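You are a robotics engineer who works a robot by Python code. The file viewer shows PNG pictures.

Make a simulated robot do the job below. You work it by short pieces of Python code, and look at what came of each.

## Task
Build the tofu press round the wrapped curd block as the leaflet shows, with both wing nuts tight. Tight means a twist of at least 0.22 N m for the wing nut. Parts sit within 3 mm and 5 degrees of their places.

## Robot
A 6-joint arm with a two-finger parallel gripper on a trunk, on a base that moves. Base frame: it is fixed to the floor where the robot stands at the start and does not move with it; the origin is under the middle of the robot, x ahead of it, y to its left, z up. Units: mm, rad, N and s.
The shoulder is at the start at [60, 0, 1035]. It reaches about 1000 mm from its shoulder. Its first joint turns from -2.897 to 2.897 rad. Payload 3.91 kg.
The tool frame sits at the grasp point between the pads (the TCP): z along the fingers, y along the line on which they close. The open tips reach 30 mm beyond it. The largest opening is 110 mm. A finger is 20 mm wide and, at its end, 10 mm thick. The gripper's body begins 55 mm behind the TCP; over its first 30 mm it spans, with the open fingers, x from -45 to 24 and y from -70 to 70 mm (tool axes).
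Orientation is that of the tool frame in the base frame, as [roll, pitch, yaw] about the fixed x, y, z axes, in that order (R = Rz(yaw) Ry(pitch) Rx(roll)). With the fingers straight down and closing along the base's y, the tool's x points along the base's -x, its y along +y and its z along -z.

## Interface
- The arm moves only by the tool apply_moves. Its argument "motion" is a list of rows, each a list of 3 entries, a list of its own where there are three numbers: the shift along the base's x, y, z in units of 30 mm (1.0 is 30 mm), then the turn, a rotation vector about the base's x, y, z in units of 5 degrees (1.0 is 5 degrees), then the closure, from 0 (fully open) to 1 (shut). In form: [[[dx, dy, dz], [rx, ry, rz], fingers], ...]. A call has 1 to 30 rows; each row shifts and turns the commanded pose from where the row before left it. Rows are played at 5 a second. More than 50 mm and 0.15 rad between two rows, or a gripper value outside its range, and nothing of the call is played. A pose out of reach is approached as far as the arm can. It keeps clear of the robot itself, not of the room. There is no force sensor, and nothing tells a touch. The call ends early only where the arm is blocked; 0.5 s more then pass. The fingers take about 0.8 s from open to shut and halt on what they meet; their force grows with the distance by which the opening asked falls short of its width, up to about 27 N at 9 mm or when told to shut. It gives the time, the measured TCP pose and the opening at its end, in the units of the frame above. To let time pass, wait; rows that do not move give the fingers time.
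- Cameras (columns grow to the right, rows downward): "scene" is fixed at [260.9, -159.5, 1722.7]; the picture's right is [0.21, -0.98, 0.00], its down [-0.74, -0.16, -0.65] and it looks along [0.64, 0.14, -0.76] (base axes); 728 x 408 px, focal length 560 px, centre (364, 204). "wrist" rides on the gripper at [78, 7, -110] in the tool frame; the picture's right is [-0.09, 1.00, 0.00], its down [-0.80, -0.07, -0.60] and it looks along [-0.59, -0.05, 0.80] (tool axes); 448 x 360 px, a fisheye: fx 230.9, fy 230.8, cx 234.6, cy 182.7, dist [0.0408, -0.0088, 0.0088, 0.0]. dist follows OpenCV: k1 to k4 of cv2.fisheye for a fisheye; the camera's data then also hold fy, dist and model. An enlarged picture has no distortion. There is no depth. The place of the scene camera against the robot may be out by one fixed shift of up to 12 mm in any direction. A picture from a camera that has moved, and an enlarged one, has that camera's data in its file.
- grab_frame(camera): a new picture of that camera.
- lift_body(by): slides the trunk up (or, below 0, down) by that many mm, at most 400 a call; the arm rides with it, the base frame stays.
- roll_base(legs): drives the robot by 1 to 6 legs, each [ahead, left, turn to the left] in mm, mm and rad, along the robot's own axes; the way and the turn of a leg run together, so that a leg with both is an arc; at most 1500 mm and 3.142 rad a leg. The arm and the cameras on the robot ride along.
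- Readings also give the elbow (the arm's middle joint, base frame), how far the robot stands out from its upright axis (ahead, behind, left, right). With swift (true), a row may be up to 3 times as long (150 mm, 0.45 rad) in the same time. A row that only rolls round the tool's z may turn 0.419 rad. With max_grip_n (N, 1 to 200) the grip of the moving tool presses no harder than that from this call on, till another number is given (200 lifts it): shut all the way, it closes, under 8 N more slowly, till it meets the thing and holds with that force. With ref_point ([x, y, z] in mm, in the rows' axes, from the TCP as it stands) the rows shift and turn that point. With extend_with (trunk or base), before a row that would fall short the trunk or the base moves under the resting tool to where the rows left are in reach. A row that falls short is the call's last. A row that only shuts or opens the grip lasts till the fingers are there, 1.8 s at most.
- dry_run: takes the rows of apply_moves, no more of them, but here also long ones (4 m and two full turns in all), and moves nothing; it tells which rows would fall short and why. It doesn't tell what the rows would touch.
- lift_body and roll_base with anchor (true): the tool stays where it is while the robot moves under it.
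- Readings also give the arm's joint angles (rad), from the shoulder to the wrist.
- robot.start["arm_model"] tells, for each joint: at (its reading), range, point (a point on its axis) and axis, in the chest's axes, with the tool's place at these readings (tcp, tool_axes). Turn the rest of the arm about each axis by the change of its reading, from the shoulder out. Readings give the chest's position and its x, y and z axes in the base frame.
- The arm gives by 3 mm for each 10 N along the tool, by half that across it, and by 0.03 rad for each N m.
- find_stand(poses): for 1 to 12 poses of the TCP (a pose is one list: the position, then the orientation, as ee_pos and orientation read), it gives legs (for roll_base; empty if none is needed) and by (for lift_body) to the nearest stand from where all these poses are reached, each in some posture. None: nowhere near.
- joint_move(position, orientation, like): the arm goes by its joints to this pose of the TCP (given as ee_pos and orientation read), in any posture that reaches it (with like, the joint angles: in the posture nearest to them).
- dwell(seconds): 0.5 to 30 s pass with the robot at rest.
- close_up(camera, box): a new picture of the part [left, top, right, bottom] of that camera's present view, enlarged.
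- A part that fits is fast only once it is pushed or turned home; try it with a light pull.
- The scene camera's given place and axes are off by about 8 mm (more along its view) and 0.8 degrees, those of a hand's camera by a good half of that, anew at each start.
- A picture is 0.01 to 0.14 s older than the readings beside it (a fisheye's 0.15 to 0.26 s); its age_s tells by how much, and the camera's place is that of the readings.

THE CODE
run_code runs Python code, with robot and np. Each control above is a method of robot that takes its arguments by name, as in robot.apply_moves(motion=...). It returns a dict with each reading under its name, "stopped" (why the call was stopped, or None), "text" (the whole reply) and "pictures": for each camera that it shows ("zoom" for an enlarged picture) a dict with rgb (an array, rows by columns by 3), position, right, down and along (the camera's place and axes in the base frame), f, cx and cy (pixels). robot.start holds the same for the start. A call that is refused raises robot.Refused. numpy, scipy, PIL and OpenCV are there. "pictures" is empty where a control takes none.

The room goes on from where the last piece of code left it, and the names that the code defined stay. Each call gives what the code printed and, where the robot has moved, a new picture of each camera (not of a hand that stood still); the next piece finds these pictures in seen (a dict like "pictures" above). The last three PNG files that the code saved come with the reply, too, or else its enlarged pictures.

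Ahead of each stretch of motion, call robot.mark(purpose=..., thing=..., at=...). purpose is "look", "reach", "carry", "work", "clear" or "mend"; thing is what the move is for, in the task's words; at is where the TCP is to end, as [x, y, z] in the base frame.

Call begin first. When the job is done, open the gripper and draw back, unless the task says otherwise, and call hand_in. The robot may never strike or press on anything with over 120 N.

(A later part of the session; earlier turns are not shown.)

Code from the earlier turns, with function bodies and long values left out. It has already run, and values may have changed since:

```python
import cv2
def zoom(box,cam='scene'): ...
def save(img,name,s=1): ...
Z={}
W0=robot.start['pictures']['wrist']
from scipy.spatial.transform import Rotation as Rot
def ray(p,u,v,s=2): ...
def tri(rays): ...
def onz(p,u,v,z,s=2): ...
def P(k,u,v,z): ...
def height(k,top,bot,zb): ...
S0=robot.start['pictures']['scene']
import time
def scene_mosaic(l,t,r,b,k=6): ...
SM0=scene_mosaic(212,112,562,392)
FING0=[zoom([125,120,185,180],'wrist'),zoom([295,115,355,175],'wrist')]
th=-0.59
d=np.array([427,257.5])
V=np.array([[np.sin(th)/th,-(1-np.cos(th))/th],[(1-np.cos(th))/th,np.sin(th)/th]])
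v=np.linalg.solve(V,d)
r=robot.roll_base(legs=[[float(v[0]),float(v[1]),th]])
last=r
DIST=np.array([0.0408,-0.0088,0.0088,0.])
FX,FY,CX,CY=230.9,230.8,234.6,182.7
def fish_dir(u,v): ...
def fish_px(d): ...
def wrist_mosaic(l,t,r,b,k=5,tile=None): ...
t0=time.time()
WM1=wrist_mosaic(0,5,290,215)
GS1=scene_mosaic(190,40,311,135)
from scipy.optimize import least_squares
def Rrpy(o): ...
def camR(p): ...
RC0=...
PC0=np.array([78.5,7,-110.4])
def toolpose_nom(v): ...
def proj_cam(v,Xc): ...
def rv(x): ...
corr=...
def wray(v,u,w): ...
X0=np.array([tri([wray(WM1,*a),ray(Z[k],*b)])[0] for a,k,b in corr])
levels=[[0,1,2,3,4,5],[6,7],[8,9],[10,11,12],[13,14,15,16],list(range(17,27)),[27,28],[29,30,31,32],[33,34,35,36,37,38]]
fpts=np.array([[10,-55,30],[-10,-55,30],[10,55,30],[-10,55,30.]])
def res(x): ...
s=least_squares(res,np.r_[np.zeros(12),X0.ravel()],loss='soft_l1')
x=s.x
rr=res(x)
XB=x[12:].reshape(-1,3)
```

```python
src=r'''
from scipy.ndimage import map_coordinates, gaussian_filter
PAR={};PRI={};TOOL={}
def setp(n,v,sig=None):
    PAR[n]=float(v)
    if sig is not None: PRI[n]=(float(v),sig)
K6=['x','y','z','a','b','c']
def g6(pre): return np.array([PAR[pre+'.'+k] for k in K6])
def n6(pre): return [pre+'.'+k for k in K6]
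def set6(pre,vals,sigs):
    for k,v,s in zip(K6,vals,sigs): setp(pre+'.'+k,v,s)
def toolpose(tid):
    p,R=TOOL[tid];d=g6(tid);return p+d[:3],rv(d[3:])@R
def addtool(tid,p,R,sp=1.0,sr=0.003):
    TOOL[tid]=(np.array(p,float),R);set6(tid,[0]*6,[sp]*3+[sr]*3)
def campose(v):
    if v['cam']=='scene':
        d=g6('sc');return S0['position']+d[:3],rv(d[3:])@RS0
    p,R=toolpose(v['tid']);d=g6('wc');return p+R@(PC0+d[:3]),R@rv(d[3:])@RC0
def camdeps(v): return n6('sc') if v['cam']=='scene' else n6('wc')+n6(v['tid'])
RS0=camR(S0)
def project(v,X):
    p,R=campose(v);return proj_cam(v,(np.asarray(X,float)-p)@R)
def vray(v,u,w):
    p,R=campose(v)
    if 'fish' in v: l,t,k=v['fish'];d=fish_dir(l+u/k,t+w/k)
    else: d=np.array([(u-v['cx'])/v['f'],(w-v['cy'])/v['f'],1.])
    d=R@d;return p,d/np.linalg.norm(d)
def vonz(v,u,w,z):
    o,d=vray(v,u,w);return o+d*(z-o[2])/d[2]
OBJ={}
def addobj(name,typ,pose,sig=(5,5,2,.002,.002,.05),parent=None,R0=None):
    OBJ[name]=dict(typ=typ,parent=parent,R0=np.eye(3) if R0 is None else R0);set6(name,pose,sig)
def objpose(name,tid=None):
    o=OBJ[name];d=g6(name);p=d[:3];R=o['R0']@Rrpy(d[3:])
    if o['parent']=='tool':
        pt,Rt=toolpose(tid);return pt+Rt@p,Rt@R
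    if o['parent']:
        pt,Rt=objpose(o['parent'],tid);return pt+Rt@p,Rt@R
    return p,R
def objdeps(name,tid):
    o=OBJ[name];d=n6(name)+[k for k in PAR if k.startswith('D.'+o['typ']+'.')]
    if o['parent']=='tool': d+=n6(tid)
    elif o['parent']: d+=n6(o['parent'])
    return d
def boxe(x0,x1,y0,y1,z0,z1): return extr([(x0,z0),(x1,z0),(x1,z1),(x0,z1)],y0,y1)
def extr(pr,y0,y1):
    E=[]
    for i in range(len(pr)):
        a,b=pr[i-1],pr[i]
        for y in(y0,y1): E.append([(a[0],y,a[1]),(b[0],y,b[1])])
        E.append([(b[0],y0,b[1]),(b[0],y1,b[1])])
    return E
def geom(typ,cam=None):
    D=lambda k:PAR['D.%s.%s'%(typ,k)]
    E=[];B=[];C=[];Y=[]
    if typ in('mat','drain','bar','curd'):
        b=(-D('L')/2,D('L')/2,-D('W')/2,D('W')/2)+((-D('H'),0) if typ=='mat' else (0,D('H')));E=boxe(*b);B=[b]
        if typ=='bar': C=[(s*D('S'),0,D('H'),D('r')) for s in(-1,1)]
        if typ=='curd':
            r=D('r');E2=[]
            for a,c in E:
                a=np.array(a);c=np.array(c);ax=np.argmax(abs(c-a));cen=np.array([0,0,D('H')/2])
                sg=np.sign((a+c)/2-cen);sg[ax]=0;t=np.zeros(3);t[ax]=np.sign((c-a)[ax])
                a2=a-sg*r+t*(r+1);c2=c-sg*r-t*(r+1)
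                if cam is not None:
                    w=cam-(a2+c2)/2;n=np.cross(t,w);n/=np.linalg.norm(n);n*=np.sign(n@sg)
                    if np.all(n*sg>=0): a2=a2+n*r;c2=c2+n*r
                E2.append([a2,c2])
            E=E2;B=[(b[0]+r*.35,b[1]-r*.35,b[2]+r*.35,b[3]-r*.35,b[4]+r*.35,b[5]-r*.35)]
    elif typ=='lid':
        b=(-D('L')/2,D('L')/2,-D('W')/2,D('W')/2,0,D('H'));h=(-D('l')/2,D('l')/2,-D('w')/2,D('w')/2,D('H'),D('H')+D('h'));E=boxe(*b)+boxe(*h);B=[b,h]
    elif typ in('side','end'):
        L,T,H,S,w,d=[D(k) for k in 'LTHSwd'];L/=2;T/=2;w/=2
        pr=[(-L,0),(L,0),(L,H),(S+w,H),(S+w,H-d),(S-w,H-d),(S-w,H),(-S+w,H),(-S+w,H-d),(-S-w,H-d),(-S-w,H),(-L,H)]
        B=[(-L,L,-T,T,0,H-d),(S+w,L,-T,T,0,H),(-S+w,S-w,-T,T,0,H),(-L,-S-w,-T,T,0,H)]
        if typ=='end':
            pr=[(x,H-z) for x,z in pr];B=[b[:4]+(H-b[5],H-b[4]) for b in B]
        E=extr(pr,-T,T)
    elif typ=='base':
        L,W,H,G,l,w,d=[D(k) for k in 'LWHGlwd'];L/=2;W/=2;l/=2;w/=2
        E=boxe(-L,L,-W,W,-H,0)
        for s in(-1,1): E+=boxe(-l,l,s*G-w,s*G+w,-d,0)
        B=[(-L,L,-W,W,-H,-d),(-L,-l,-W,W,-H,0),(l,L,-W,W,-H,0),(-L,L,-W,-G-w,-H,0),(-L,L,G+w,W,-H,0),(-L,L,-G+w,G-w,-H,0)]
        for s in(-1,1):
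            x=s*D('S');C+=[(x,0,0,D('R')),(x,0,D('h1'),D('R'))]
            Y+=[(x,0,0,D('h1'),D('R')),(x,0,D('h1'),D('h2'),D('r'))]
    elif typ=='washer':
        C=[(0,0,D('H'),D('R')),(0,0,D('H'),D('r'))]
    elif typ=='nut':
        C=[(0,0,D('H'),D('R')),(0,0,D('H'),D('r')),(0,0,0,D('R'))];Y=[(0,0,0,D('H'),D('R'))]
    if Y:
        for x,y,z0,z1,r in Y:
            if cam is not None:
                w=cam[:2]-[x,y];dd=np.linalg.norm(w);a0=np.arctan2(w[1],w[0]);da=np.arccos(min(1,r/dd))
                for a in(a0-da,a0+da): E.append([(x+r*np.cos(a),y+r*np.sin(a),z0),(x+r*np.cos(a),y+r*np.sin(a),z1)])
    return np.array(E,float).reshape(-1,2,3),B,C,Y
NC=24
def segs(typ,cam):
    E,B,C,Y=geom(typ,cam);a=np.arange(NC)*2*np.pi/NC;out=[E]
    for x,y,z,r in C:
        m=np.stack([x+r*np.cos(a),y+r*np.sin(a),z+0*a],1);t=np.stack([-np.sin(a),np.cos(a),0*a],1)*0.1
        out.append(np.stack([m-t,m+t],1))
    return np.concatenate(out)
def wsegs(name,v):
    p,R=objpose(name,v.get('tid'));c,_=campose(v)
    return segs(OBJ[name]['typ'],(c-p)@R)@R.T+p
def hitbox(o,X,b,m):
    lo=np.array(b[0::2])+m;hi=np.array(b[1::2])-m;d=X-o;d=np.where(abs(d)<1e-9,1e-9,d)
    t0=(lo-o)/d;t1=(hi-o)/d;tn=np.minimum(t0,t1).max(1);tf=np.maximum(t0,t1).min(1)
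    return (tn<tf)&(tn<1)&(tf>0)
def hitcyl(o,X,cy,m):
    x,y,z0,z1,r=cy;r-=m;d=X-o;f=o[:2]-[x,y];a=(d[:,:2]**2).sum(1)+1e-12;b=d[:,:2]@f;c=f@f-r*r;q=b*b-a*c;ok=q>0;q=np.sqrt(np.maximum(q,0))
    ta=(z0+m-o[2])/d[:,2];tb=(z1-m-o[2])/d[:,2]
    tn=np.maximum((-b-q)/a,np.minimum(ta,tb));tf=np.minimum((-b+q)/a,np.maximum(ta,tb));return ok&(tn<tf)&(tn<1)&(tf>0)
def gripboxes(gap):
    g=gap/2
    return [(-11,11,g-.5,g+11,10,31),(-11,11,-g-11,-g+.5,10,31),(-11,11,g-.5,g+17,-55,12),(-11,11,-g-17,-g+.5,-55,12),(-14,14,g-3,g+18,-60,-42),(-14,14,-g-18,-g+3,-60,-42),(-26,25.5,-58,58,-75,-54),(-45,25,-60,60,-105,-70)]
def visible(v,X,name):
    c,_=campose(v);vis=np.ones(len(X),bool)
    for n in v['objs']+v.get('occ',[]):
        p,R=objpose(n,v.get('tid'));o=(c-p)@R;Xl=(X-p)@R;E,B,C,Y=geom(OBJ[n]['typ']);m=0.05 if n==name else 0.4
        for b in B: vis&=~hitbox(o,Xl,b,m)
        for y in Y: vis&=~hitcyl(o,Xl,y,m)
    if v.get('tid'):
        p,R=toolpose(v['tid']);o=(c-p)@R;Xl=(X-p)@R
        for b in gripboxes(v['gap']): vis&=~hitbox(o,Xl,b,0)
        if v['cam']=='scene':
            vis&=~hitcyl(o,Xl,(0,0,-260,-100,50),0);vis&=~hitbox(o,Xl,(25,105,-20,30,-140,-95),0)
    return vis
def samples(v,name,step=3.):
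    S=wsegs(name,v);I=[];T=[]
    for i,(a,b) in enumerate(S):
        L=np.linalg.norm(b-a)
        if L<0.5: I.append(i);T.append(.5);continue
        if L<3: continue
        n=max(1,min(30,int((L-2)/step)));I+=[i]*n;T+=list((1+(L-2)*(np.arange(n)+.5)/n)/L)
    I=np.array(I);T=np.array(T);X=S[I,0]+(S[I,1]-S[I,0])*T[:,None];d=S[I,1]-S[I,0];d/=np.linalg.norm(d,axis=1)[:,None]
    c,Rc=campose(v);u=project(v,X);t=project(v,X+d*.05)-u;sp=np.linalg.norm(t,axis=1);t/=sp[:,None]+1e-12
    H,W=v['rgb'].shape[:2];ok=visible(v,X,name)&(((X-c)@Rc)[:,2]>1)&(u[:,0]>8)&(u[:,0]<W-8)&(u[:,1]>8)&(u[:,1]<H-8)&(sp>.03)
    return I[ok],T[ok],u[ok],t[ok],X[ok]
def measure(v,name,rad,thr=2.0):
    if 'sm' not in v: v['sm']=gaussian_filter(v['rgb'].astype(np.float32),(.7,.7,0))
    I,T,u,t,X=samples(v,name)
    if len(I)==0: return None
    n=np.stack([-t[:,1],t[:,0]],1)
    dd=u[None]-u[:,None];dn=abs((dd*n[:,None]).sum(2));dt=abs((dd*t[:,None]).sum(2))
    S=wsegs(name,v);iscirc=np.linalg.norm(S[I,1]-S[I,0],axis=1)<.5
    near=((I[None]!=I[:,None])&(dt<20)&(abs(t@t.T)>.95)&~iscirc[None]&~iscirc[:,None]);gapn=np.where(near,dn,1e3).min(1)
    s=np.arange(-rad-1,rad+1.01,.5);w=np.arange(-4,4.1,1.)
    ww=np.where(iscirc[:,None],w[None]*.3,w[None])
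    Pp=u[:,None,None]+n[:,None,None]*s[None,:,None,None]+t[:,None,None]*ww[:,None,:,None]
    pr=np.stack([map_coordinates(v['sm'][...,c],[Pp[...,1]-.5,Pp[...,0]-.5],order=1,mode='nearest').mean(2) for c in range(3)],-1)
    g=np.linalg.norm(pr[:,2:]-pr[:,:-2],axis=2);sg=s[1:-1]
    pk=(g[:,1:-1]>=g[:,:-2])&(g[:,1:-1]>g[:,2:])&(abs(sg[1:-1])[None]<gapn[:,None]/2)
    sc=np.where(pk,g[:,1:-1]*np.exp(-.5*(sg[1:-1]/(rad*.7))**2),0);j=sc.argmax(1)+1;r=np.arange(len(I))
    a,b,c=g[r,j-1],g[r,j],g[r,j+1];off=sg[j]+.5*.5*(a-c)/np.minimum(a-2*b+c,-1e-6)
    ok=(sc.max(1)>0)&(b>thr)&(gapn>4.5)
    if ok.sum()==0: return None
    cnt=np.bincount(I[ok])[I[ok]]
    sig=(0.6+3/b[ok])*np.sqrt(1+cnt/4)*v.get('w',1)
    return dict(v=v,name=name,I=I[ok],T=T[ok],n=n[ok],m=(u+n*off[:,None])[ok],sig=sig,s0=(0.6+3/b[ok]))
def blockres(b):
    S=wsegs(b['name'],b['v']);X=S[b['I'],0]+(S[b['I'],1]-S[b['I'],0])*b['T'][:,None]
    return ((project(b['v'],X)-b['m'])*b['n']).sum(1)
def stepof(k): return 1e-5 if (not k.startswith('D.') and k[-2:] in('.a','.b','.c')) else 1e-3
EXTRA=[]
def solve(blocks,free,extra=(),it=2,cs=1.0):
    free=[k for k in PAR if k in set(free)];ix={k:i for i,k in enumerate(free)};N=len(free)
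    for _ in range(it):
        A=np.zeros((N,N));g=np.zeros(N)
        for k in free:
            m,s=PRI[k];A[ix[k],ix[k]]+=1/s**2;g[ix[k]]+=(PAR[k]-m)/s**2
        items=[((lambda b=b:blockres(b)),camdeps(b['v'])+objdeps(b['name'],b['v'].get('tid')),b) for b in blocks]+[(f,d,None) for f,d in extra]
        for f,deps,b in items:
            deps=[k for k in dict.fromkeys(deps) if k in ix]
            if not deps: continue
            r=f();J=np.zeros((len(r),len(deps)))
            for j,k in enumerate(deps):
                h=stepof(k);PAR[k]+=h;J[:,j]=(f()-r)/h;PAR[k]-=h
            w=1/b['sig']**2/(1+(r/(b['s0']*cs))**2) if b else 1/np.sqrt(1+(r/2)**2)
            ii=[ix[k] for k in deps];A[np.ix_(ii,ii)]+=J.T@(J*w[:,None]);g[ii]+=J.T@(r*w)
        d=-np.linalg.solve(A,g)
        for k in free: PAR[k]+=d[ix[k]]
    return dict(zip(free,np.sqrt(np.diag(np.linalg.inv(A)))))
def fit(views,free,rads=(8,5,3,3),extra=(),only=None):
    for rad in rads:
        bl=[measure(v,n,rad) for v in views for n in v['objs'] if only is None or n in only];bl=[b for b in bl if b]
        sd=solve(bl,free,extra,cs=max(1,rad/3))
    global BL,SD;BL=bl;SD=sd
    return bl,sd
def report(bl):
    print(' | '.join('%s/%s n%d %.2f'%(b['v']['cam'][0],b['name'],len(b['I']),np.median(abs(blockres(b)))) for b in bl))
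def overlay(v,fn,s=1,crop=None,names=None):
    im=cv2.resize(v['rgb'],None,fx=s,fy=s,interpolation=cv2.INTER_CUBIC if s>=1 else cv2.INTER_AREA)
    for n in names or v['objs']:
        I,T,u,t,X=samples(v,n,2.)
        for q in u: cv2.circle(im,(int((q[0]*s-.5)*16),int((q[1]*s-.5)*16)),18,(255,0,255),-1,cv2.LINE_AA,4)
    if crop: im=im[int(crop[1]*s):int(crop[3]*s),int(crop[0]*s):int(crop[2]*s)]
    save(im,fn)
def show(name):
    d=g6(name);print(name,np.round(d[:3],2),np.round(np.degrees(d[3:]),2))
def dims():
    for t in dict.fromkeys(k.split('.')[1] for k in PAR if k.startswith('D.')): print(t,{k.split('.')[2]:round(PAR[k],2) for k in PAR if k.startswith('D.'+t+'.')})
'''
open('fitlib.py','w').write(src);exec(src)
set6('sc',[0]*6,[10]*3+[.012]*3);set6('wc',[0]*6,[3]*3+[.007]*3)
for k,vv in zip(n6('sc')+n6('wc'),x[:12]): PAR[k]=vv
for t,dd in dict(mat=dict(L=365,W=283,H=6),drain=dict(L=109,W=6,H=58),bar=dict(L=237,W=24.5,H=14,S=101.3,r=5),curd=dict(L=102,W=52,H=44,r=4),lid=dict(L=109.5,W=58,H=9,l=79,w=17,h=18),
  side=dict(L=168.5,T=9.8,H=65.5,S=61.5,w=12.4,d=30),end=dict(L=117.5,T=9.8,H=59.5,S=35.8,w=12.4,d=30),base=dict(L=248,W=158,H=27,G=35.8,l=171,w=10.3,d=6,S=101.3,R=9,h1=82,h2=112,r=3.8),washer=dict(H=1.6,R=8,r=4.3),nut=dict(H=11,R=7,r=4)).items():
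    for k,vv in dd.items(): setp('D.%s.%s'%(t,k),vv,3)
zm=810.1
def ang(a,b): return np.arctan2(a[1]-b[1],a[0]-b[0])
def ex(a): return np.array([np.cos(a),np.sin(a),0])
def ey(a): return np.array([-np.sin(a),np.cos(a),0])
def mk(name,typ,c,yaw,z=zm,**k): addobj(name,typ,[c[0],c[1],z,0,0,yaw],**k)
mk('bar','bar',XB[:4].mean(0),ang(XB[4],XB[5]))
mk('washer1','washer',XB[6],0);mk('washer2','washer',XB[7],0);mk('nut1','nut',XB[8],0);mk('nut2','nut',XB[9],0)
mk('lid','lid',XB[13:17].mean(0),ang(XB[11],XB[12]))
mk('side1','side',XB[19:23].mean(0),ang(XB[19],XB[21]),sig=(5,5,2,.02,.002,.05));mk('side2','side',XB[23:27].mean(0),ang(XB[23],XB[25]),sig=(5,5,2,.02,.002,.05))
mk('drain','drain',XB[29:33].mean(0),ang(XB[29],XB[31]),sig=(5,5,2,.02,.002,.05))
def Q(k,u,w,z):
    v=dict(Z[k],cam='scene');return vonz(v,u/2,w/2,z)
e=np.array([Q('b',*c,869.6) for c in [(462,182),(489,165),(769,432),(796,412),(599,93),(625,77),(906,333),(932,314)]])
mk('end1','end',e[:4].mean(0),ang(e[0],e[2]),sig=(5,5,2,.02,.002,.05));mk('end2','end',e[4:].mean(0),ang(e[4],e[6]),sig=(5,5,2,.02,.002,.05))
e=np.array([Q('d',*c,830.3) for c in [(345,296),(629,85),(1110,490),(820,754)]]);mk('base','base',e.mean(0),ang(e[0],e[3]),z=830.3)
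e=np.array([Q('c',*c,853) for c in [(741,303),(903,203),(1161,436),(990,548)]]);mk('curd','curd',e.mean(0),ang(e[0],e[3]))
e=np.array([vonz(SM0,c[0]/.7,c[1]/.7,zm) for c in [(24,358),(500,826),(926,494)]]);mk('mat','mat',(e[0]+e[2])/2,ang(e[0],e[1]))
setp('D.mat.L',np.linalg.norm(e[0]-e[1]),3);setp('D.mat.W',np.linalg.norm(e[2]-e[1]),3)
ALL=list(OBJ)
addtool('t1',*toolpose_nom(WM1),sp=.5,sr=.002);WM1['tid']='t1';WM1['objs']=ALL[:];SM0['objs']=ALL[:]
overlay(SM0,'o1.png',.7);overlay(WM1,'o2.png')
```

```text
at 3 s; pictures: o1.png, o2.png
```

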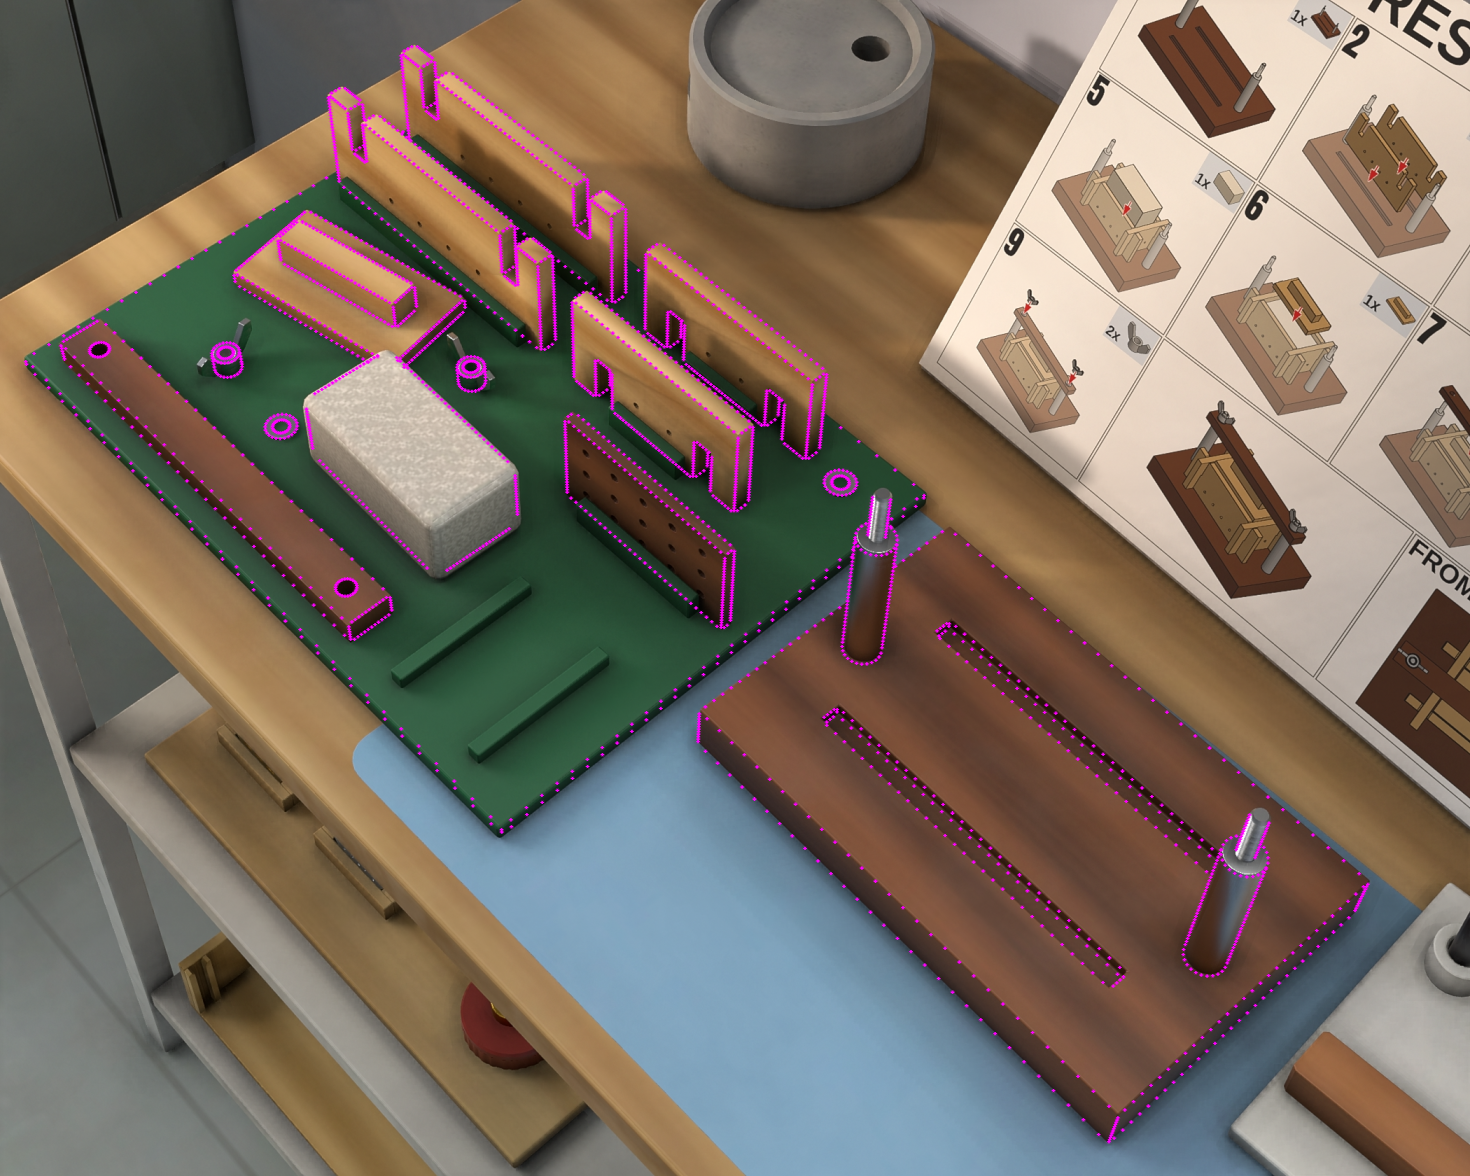

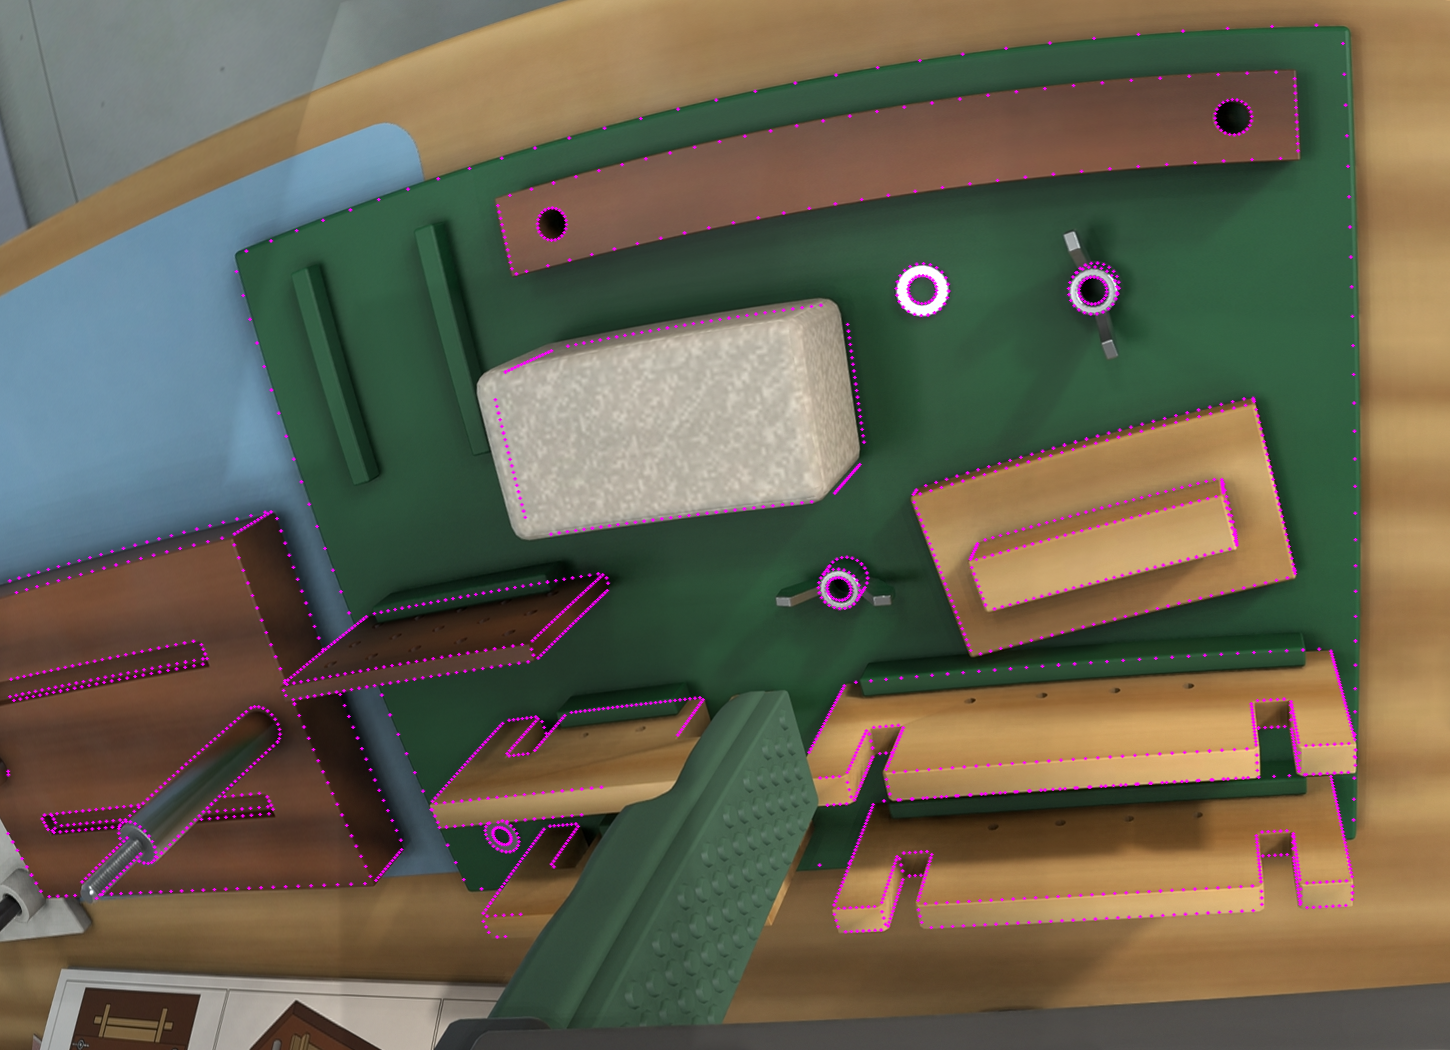

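```python
src=src.replace("if typ=='curd':","if typ in('curd','mat'):").replace("cen=np.array([0,0,D('H')/2])","cen=np.array([0,0,(b[4]+b[5])/2])")
src=src.replace("    elif typ=='washer':","    elif typ.startswith('occ'):\n        B=[(-D('L')/2,D('L')/2,-D('W')/2,D('W')/2,0,D('H'))]\n    elif typ=='washer':")
src=src.replace("PAR={};PRI={};TOOL={}","").replace("OBJ={}","")
src=src.replace("B=[(b[0]+r*.35,b[1]-r*.35,b[2]+r*.35,b[3]-r*.35,b[4]+r*.35,b[5]-r*.35)]","B=[(b[0]+r*.35,b[1]-r*.35,b[2]+r*.35,b[3]-r*.35,b[4]+r*.35,b[5]-r*.35)]")
exec(src)
setp('D.mat.r',1.5,.5)
for n,L in [('side1',150),('side2',150),('end1',50),('end2',50),('drain',90)]:
    for k,vv in dict(L=L,W=26,H=11).items(): setp('D.occ%s.%s'%(n,k),vv,1)
    addobj('r'+n,'occ'+n,g6(n))
RACKS=['r'+n for n in('side1','side2','end1','end2','drain')]
SM0['occ']=RACKS;WM1['occ']=RACKS
onmat=[n for n in ALL if n not in('mat','base')]
def e_level(): return np.array([PAR[n+'.z']-PAR['mat.z'] for n in onmat])/.05
def e_fing():
    d=g6('wc');pc=PC0+d[:3];Rc=rv(d[3:])@RC0
    return np.r_[(proj_cam(FING0[0],(fpts[:2]-pc)@Rc)-[[252,189],[302,340]]).ravel(),(proj_cam(FING0[1],(fpts[2:]-pc)@Rc)-[[129,150],[108,301]]).ravel()]/3
def e_gs1():
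    pt,Rt=toolpose('t1');return (project(GS1,fpts[2:]@Rt.T+pt)*2-[[586,718],[684,667]]).ravel()/4
EX=[(e_level,[n+'.z' for n in onmat]+['mat.z']),(e_fing,n6('wc')),(e_gs1,n6('sc')+n6('t1'))]
setp('D.base.d',5,2);setp('D.curd.H',47,3);setp('D.curd.L',104,3)
FREE=[k for k in PAR if 'occ' not in k and k.split('.')[0] not in RACKS]
t0=time.time()
fit([SM0,WM1],n6('curd')+[k for k in PAR if k.startswith('D.curd')],rads=(16,10),extra=EX,only=['curd'])
bl,sd=fit([SM0,WM1],FREE,rads=(6,4,3,3),extra=EX);print(time.time()-t0)
report(bl);dims()
for n in ['sc','wc','t1']+ALL: show(n)
print(e_fing(),e_gs1())
overlay(SM0,'o1.png',1.4,crop=(0,50,1250,920));overlay(WM1,'o2.png')
```

```text
9.231810092926025
s/bar n168 0.13 | s/washer1 n48 0.17 | s/washer2 n48 0.17 | s/nut1 n63 0.44 | s/nut2 n64 0.53 | s/lid n241 0.39 | s/side1 n201 0.17 | s/side2 n191 0.15 | s/drain n121 0.10 | s/end1 n169 0.12 | s/end2 n177 0.20 | s/base n593 0.36 | s/curd n102 0.24 | s/mat n88 0.19 | w/bar n122 0.16 | w/washer1 n48 0.44 | w/washer2 n45 0.08 | w/nut1 n60 0.43 | w/nut2 n62 0.65 | w/lid n209 0.26 | w/side1 n159 0.11 | w/side2 n170 0.15 | w/drain n119 0.22 | w/end1 n92 0.13 | w/end2 n46 0.19 | w/base n397 0.24 | w/curd n100 0.11 | w/mat n89 0.17
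mat {'L': np.float64(377.15), 'W': np.float64(277.77), 'H': np.float64(3.25), 'r': np.float64(1.88)}
drain {'L': np.float64(109.77), 'W': np.float64(5.71), 'H': np.float64(58.14)}
bar {'L': np.float64(238.07), 'W': np.float64(25.48), 'H': np.float64(13.61), 'S': np.float64(101.34), 'r': np.float64(4.95)}
curd {'L': np.float64(104.92), 'W': np.float64(54.44), 'H': np.float64(47.75), 'r': np.float64(5.92)}
lid {'L': np.float64(110.0), 'W': np.float64(58.08), 'H': np.float64(9.28), 'l': np.float64(78.5), 'w': np.float64(17.43), 'h': np.float64(18.0)}
side {'L': np.float64(168.54), 'T': np.float64(9.86), 'H': np.float64(64.88), 'S': np.float64(61.66), 'w': np.float64(11.26), 'd': np.float64(29.39)}
end {'L': np.float64(117.0), 'T': np.float64(9.82), 'H': np.float64(59.16), 'S': np.float64(35.79), 'w': np.float64(11.21), 'd': np.float64(30.11)}
base {'L': np.float64(247.8), 'W': np.float64(158.32), 'H': np.float64(27.25), 'G': np.float64(35.8), 'l': np.float64(170.42), 'w': np.float64(11.39), 'd': np.float64(6.35), 'S': np.float64(101.32), 'R': np.float64(8.77), 'h1': np.float64(81.88), 'h2': np.float64(112.0), 'r': np.float64(3.87)}
washer {'H': np.float64(1.38), 'R': np.float64(7.93), 'r': np.float64(4.26)}
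nut {'H': np.float64(9.63), 'R': np.float64(6.85), 'r': np.float64(4.36)}
occside1 {'L': 150.0, 'W': 26.0, 'H': 11.0}
occside2 {'L': 150.0, 'W': 26.0, 'H': 11.0}
occend1 {'L': 50.0, 'W': 26.0, 'H': 11.0}
occend2 {'L': 50.0, 'W': 26.0, 'H': 11.0}
occdrain {'L': 90.0, 'W': 26.0, 'H': 11.0}
sc [-10.35   0.99  -5.23] [-0.06 -0.4   0.32]
wc [-2.46 -0.5  -3.  ] [ 0.2  -0.02 -0.07]
t1 [ 0.07  0.03 -0.33] [-0.01  0.04  0.  ]
bar [912.36 199.28 810.48] [-0.01 -0.05 55.49]
washer1 [951.6  181.11 810.49] [ 0.01 -0.01 -0.  ]
washer2 [978.16 -98.59 810.47] [-0.   -0.01  0.  ]
nut1 [984.93 220.65 810.47] [ 0.  0. -0.]
nut2 [1003.7    96.03  810.47] [ 0.03  0.01 -0.  ]
lid [1045.35  174.41  810.5 ] [-0.08  0.02 66.15]
side1 [1082.43  133.41  810.48] [-0.    0.03 55.44]
side2 [1123.27  105.27  810.48] [ 0.06  0.06 55.43]
drain [913.42 -15.62 810.48] [ 0.01  0.   55.46]
end1 [986.73  -5.6  810.48] [-0.08 -0.01 55.41]
end2 [1027.59  -33.79  810.48] [-0.14 -0.   55.42]
base [ 811.03 -206.88  830.76] [ 0.    0.04 53.34]
curd [926.32 103.76 810.49] [-0.02  0.01 53.93]
mat [975.54  92.3  810.48] [ 0.01 -0.01 55.47]
[-0.14 -1.02  0.36  1.25 -0.31 -2.05 -0.51  1.74] [-0.5  -0.6   0.1  -1.08]
at 3 s; pictures: o1.png, o2.png
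```

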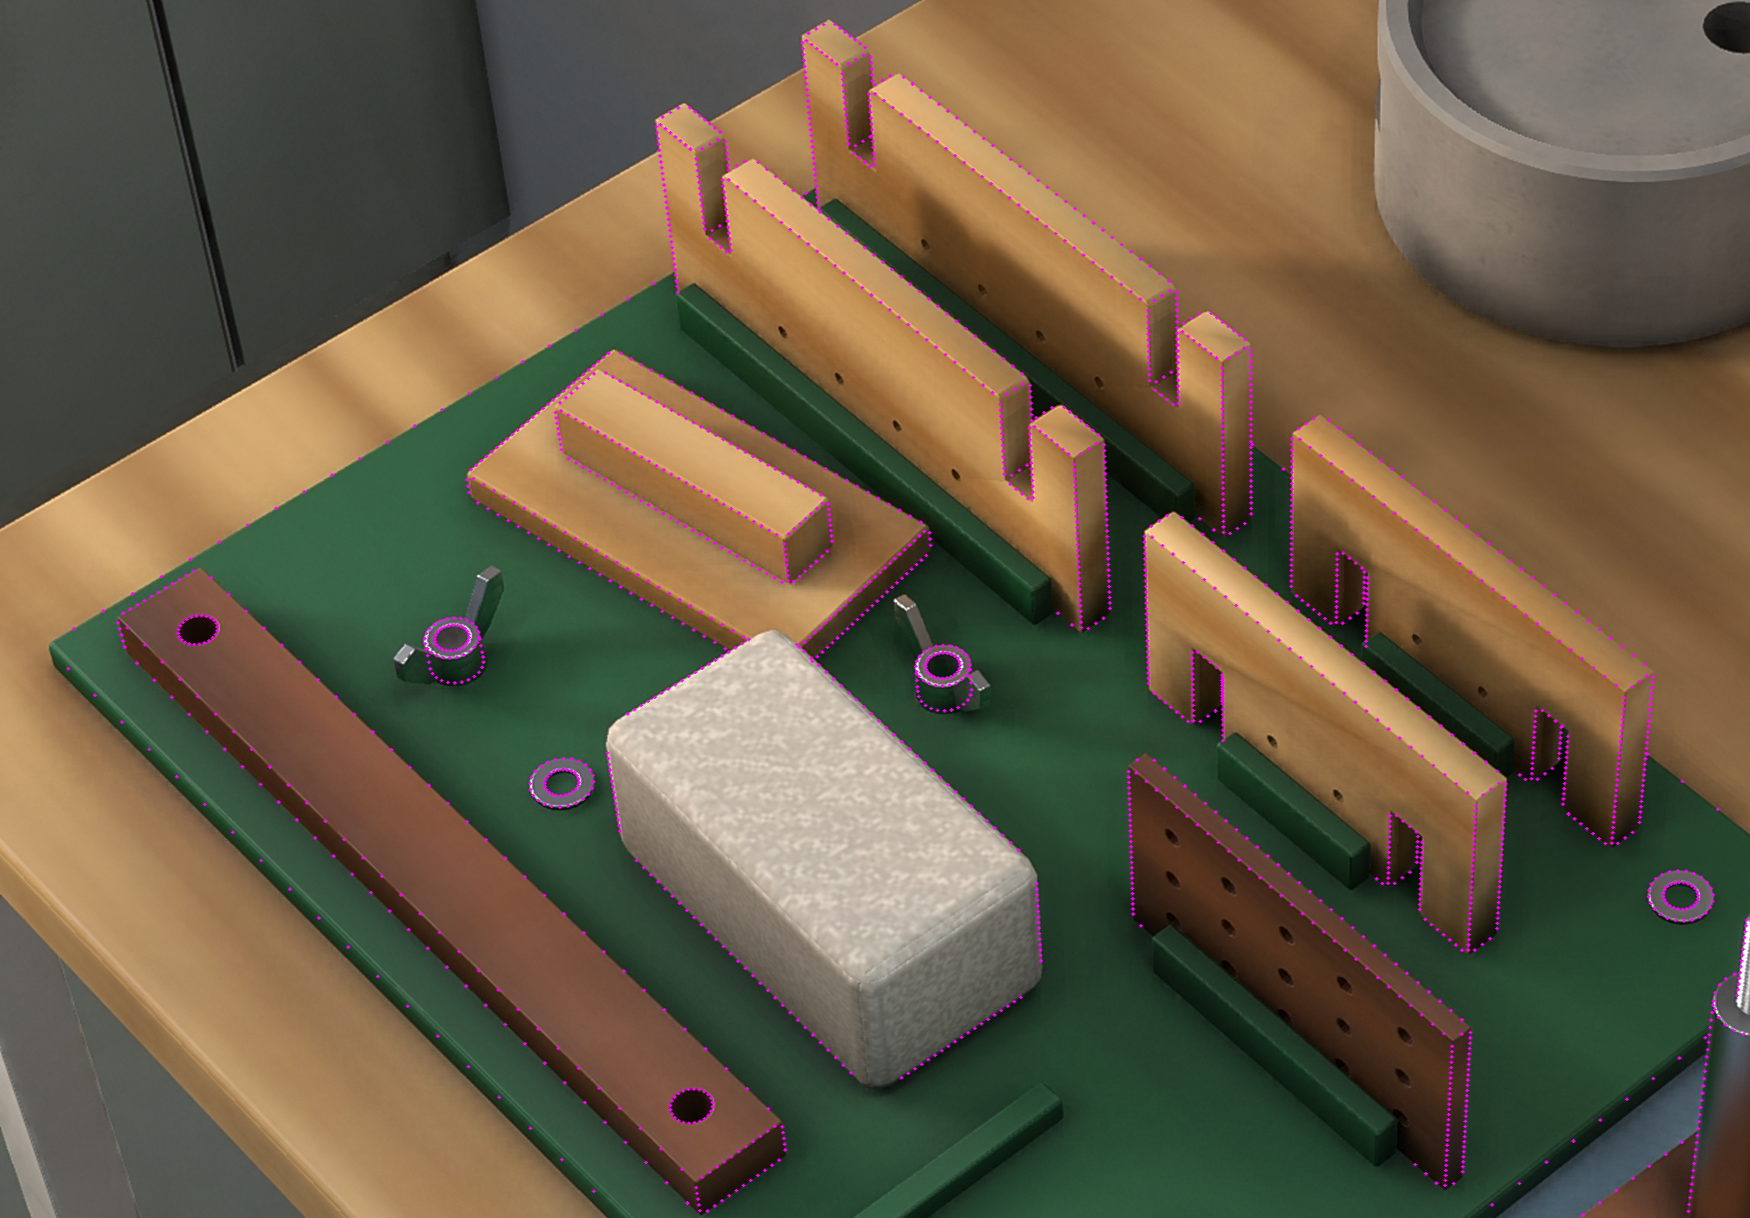

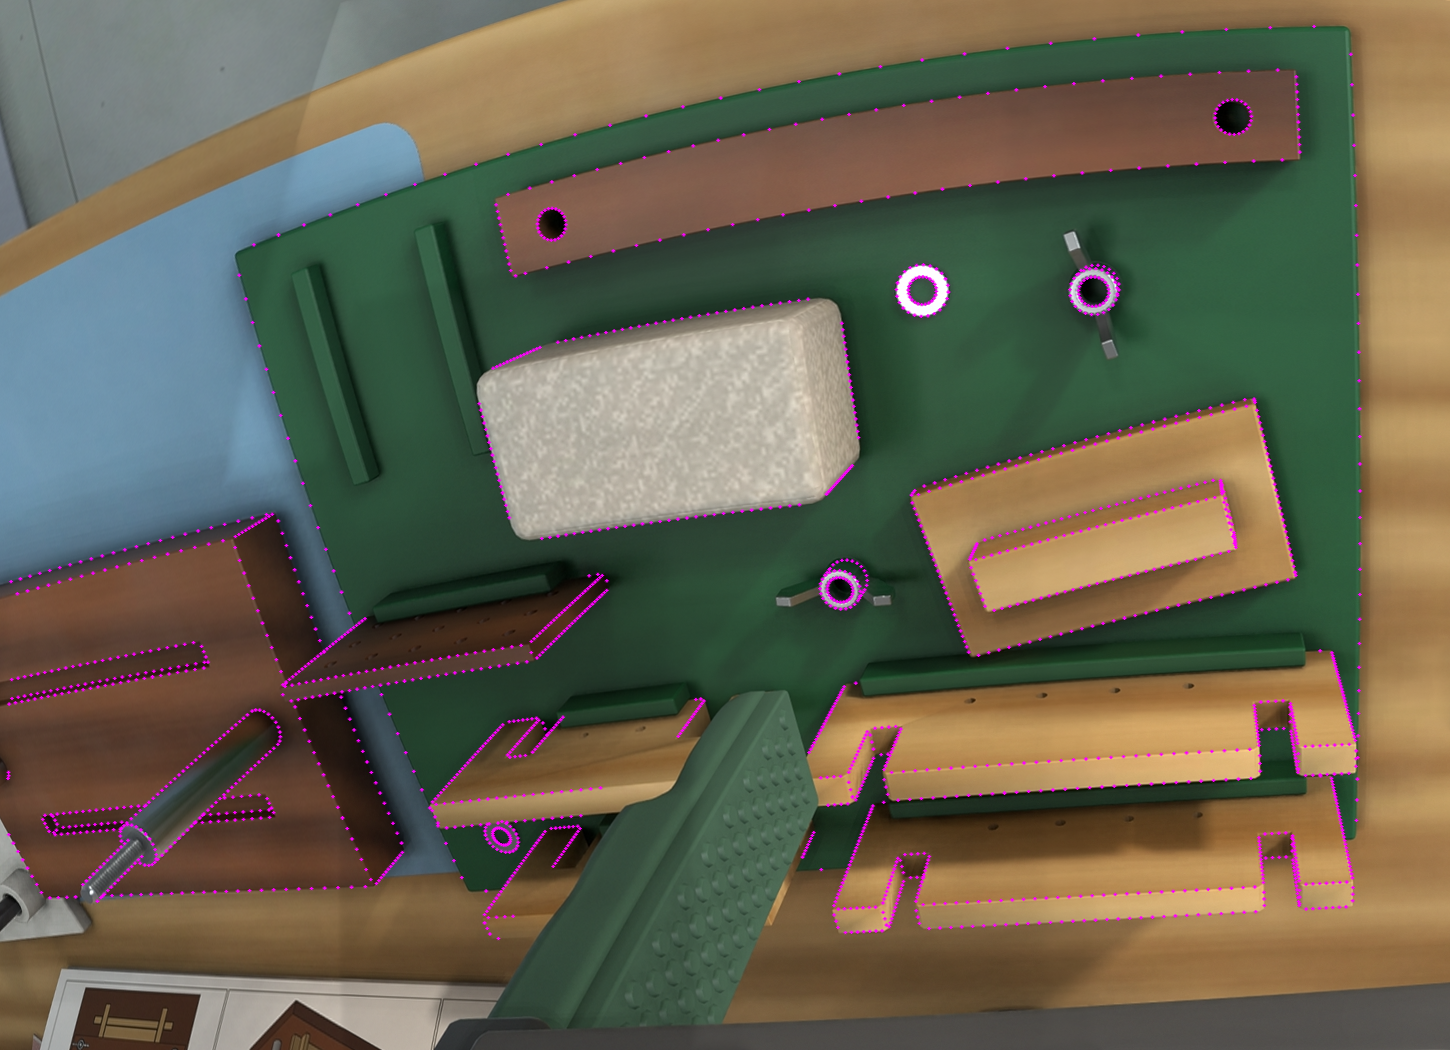

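```python
def Rdown(yaw): return Rrpy([np.pi,0,yaw])
CUR=list(toolpose('t1'));GRIP=0.0;LOG=[]
def gval(gap): return float(np.clip(1-gap/110.,0,1))
def plan(wps,smooth=0.4,w=0.68):
    # wps: (pos, R or None, grip or None, speed mm/s)
    p,R,g=CUR[0],CUR[1],GRIP;T=[0];Y=[np.r_[p,0,0,0,g]];r=np.zeros(3)
    for q,Rq,gq,sp in wps:
        Rq=R if Rq is None else Rq;gq=g if gq is None else gq;q=np.array(q,float)
        dr=Rot.from_matrix(Rq@R.T).as_rotvec();r2=Rot.from_matrix(Rq@CUR[1].T).as_rotvec()
        if np.linalg.norm(r2-r-dr)>2: r2=r2*(1-2*np.pi/np.linalg.norm(r2))
        T.append(T[-1]+max(np.linalg.norm(q-p)/sp,np.linalg.norm(dr)/w,0.02));Y.append(np.r_[q,r2,gq]);p,R,g,r=q,Rq,gq,r2
    T=np.array(T);Y=np.array(Y);n=max(1,int(np.ceil((T[-1]+smooth)/.2-1e-6)));ts=np.linspace(0,T[-1]+smooth,n+1)
    S=np.array([[np.interp(t-np.linspace(0,smooth,21),T,Y[:,k]).mean() for k in range(7)] for t in ts])
    rows=[[((b[:3]-a[:3])/30).tolist(),(Rot.from_matrix(rv(b[3:6])@rv(a[3:6]).T).as_rotvec()/np.radians(5)).tolist(),float(np.clip(b[6],0,1))] for a,b in zip(S[:-1],S[1:])]
    return rows,(p,R,g),S
def play(rows,**k):
    global last
    for i in range(0,len(rows),30):
        last=robot.apply_moves(motion=rows[i:i+30],**k)
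        if last['stopped']: print('STOPPED',last['stopped'],last['text']);break
    return last
def status():
    e=np.array(last['ee_pos']);R=Rrpy(last['orientation'])
    print('t',last['clock'],'ee',e,'ee-cmd',e-CUR[0],'rot',np.degrees(Rot.from_matrix(R@CUR[1].T).as_rotvec()),'gap',last['finger_gap'],'q',last['joint angles'])
    LOG.append((CUR[0].copy(),CUR[1].copy(),e,R))
def go(wps,smooth=0.4,tail=(),w=0.68,**k):
    global GRIP
    rows,(p,R,g),S=plan(wps,smooth,w)
    for gg in tail: rows.append([[0,0,0],[0,0,0],gg]);g=gg
    play(rows,**k);CUR[:]=[p,R];GRIP=g;status();return last
def grip(g,n=1,**k):
    global GRIP
    play([[[0,0,0],[0,0,0],g]]*n,**k);GRIP=g;status()
UP=np.array([0,0,1.])
p,R=objpose('side2');yaw=PAR['side2.c'];top=p+UP*PAR['D.side.H']
tgt=top+UP*48
rows,_,S=plan([(tgt+UP*25,Rdown(yaw),gval(30),200),(tgt,None,None,100)])
print(len(rows),robot.dry_run(motion=rows)['text'])
robot.mark(purpose='reach',thing='side wall',at=top.tolist())
go([(tgt+UP*25,Rdown(yaw),gval(30),200),(tgt,None,None,100)])
```

```text
15 every row is in reach
t 7.3 ee [1123.4  105.4  927. ] ee-cmd [0.13 0.13 3.64] rot [-0.43  0.18  0.15] gap 30.2 q [-0.503, 0.995, 0.0, 0.953, -0.009, 1.194, 2.094]
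at 7 s; pictures: scene, wrist
```

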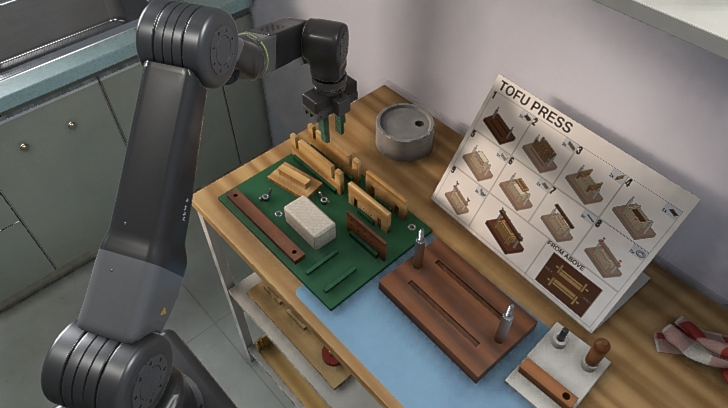

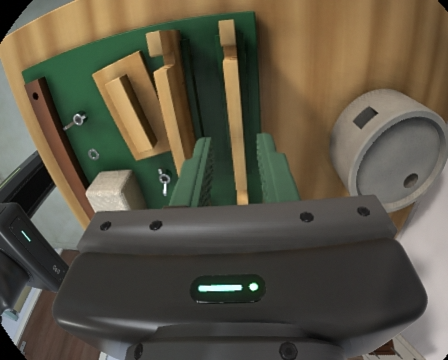

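```python
NT=[1]
def snap(box,objs,k=5,occ=()):
    v=wrist_mosaic(*box,k=k);NT[0]+=1;tid='t%d'%NT[0]
    addtool(tid,*toolpose_nom(v),sp=.7,sr=.002);v.update(tid=tid,objs=list(objs),occ=list(occ),cmd=(CUR[0].copy(),CUR[1].copy()));return v
def ssnap(box,objs,wv,occ=()):
    v=scene_mosaic(*box);v.update(tid=wv['tid'],gap=wv['gap'],objs=list(objs),occ=list(occ));return v
def toolinfo(tid,ref=None):
    ref=ref or CUR;p,R=toolpose(tid);p0,R0=TOOL[tid]
    print(tid,'vis',p,'vis-cmd',p-ref[0],np.degrees(Rot.from_matrix(R@ref[1].T).as_rotvec()),' camread-cmd',p0-ref[0],np.degrees(Rot.from_matrix(R0@ref[1].T).as_rotvec()))
WM2=snap((20,5,300,212),[n for n in ALL if n not in('base','washer2','end1','end2','drain')],occ=RACKS)
GS2=ssnap((285,85,370,153),[],WM2)
fit([WM2],n6(WM2['tid']),rads=(16,8,4,3));report(BL);toolinfo(WM2['tid'])
overlay(WM2,'o2.png');save(GS2['rgb'],'o1.png',3)
```

```text
w/bar n89 0.40 | w/washer1 n48 0.21 | w/nut1 n64 0.94 | w/nut2 n62 0.55 | w/lid n175 0.33 | w/side1 n110 0.45 | w/side2 n91 0.17 | w/curd n42 0.49 | w/mat n41 0.56
t2 vis [1122.08  105.86  925.51] vis-cmd [-1.19  0.59  2.15] [-0.37  0.43  0.08]  camread-cmd [-0.42 -0.95  3.3 ] [-0.34  0.22  0.08]
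at 7 s; pictures: o2.png, o1.png
```

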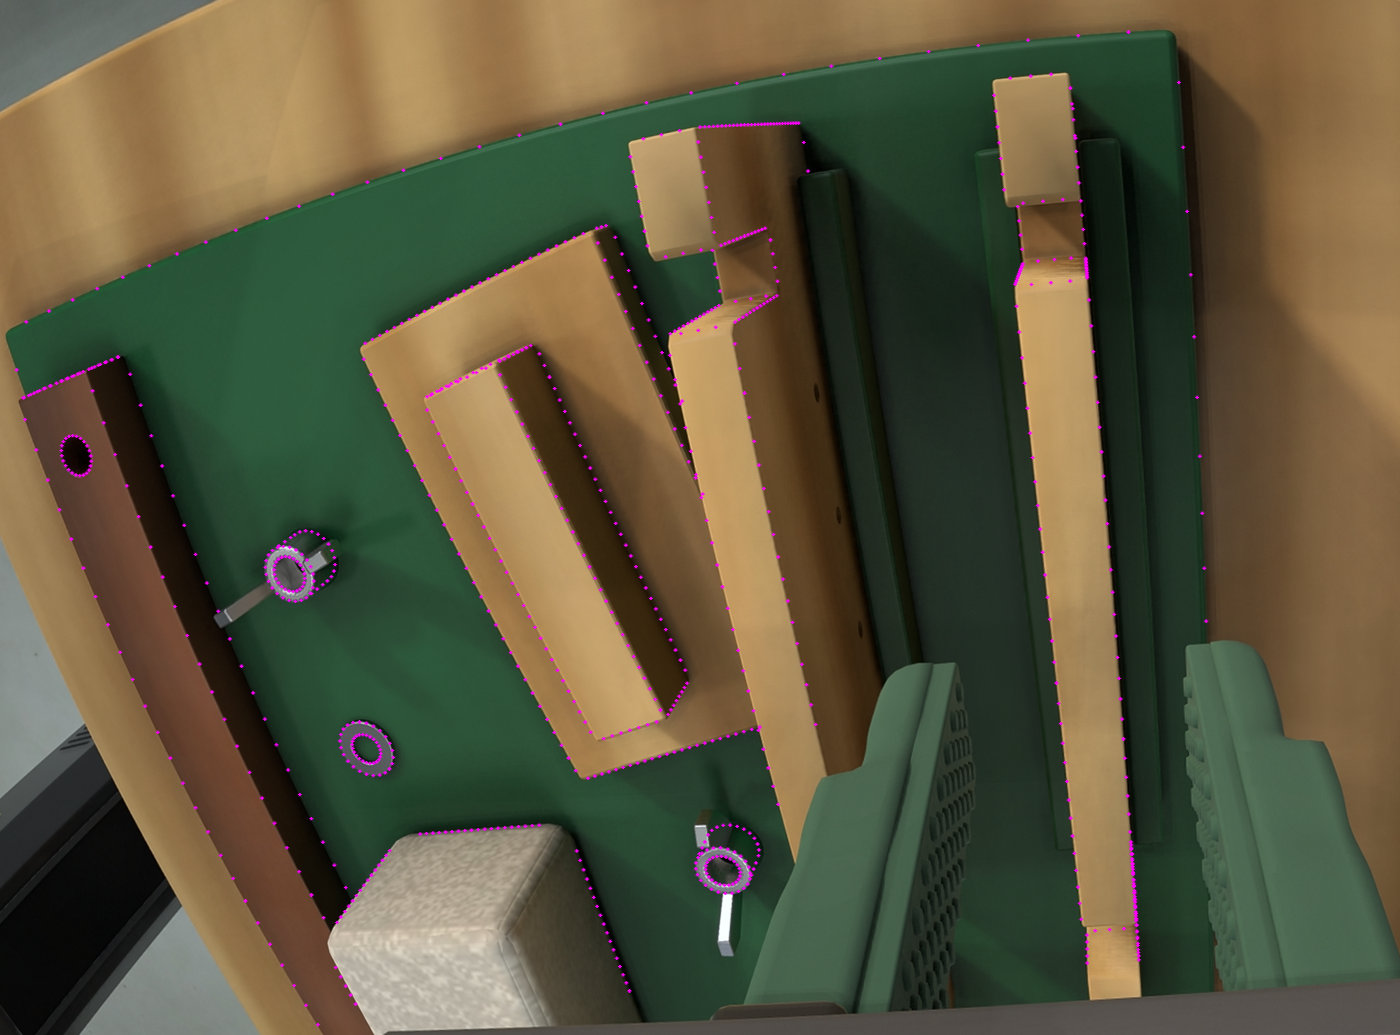

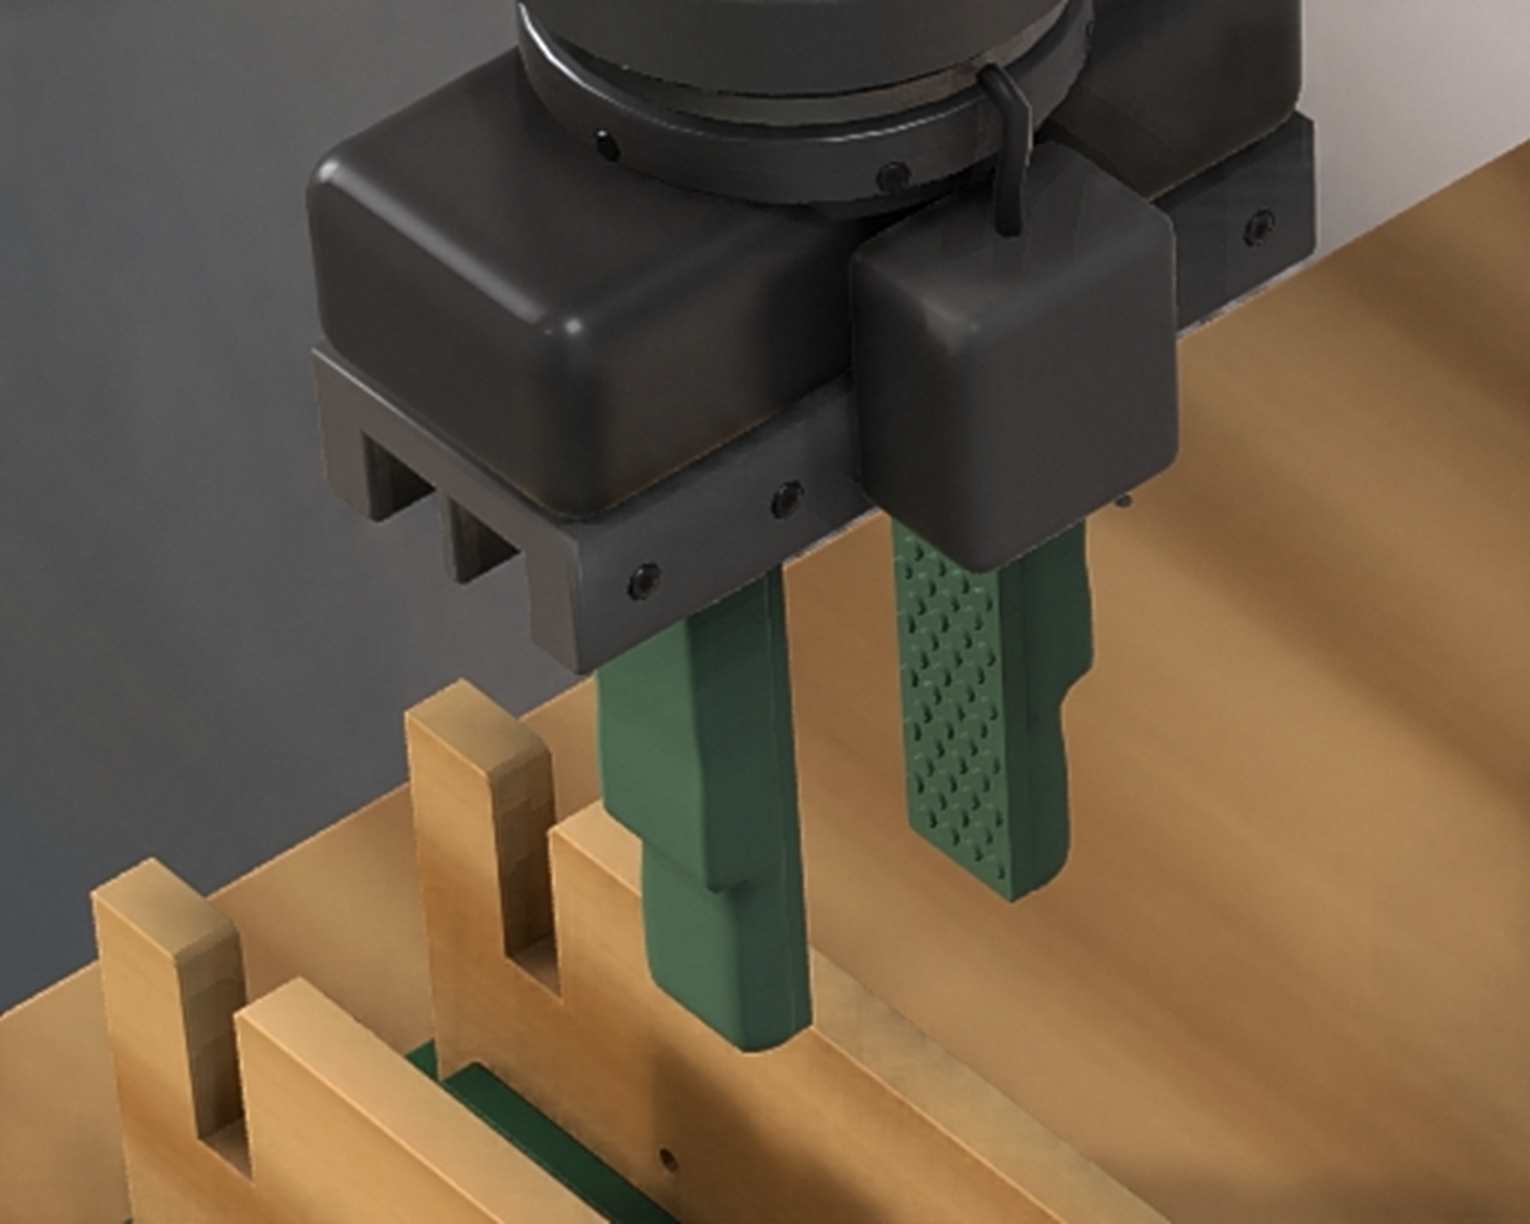

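```python
SCR=[zoom([u-20,v-20,u+20,v+20],'wrist') for u,v in [(105,226),(156,225),(307,216),(364,211)]]
PADZ=[zoom([185,125,235,175],'wrist'),zoom([235,122,285,172],'wrist')]
save(np.hstack([p['rgb'] for p in SCR]),'o1.png');save(np.hstack([p['rgb'] for p in PADZ]),'o2.png',2)
save(np.hstack([p['rgb'] for p in FING0]),'o3.png',2)
print([p['f'] for p in SCR+PADZ])
```

```text
[1671.2, 1671.2, 1671.2, 1671.2, 1671.2, 1671.2]
at 7 s; pictures: o1.png, o2.png, o3.png
```

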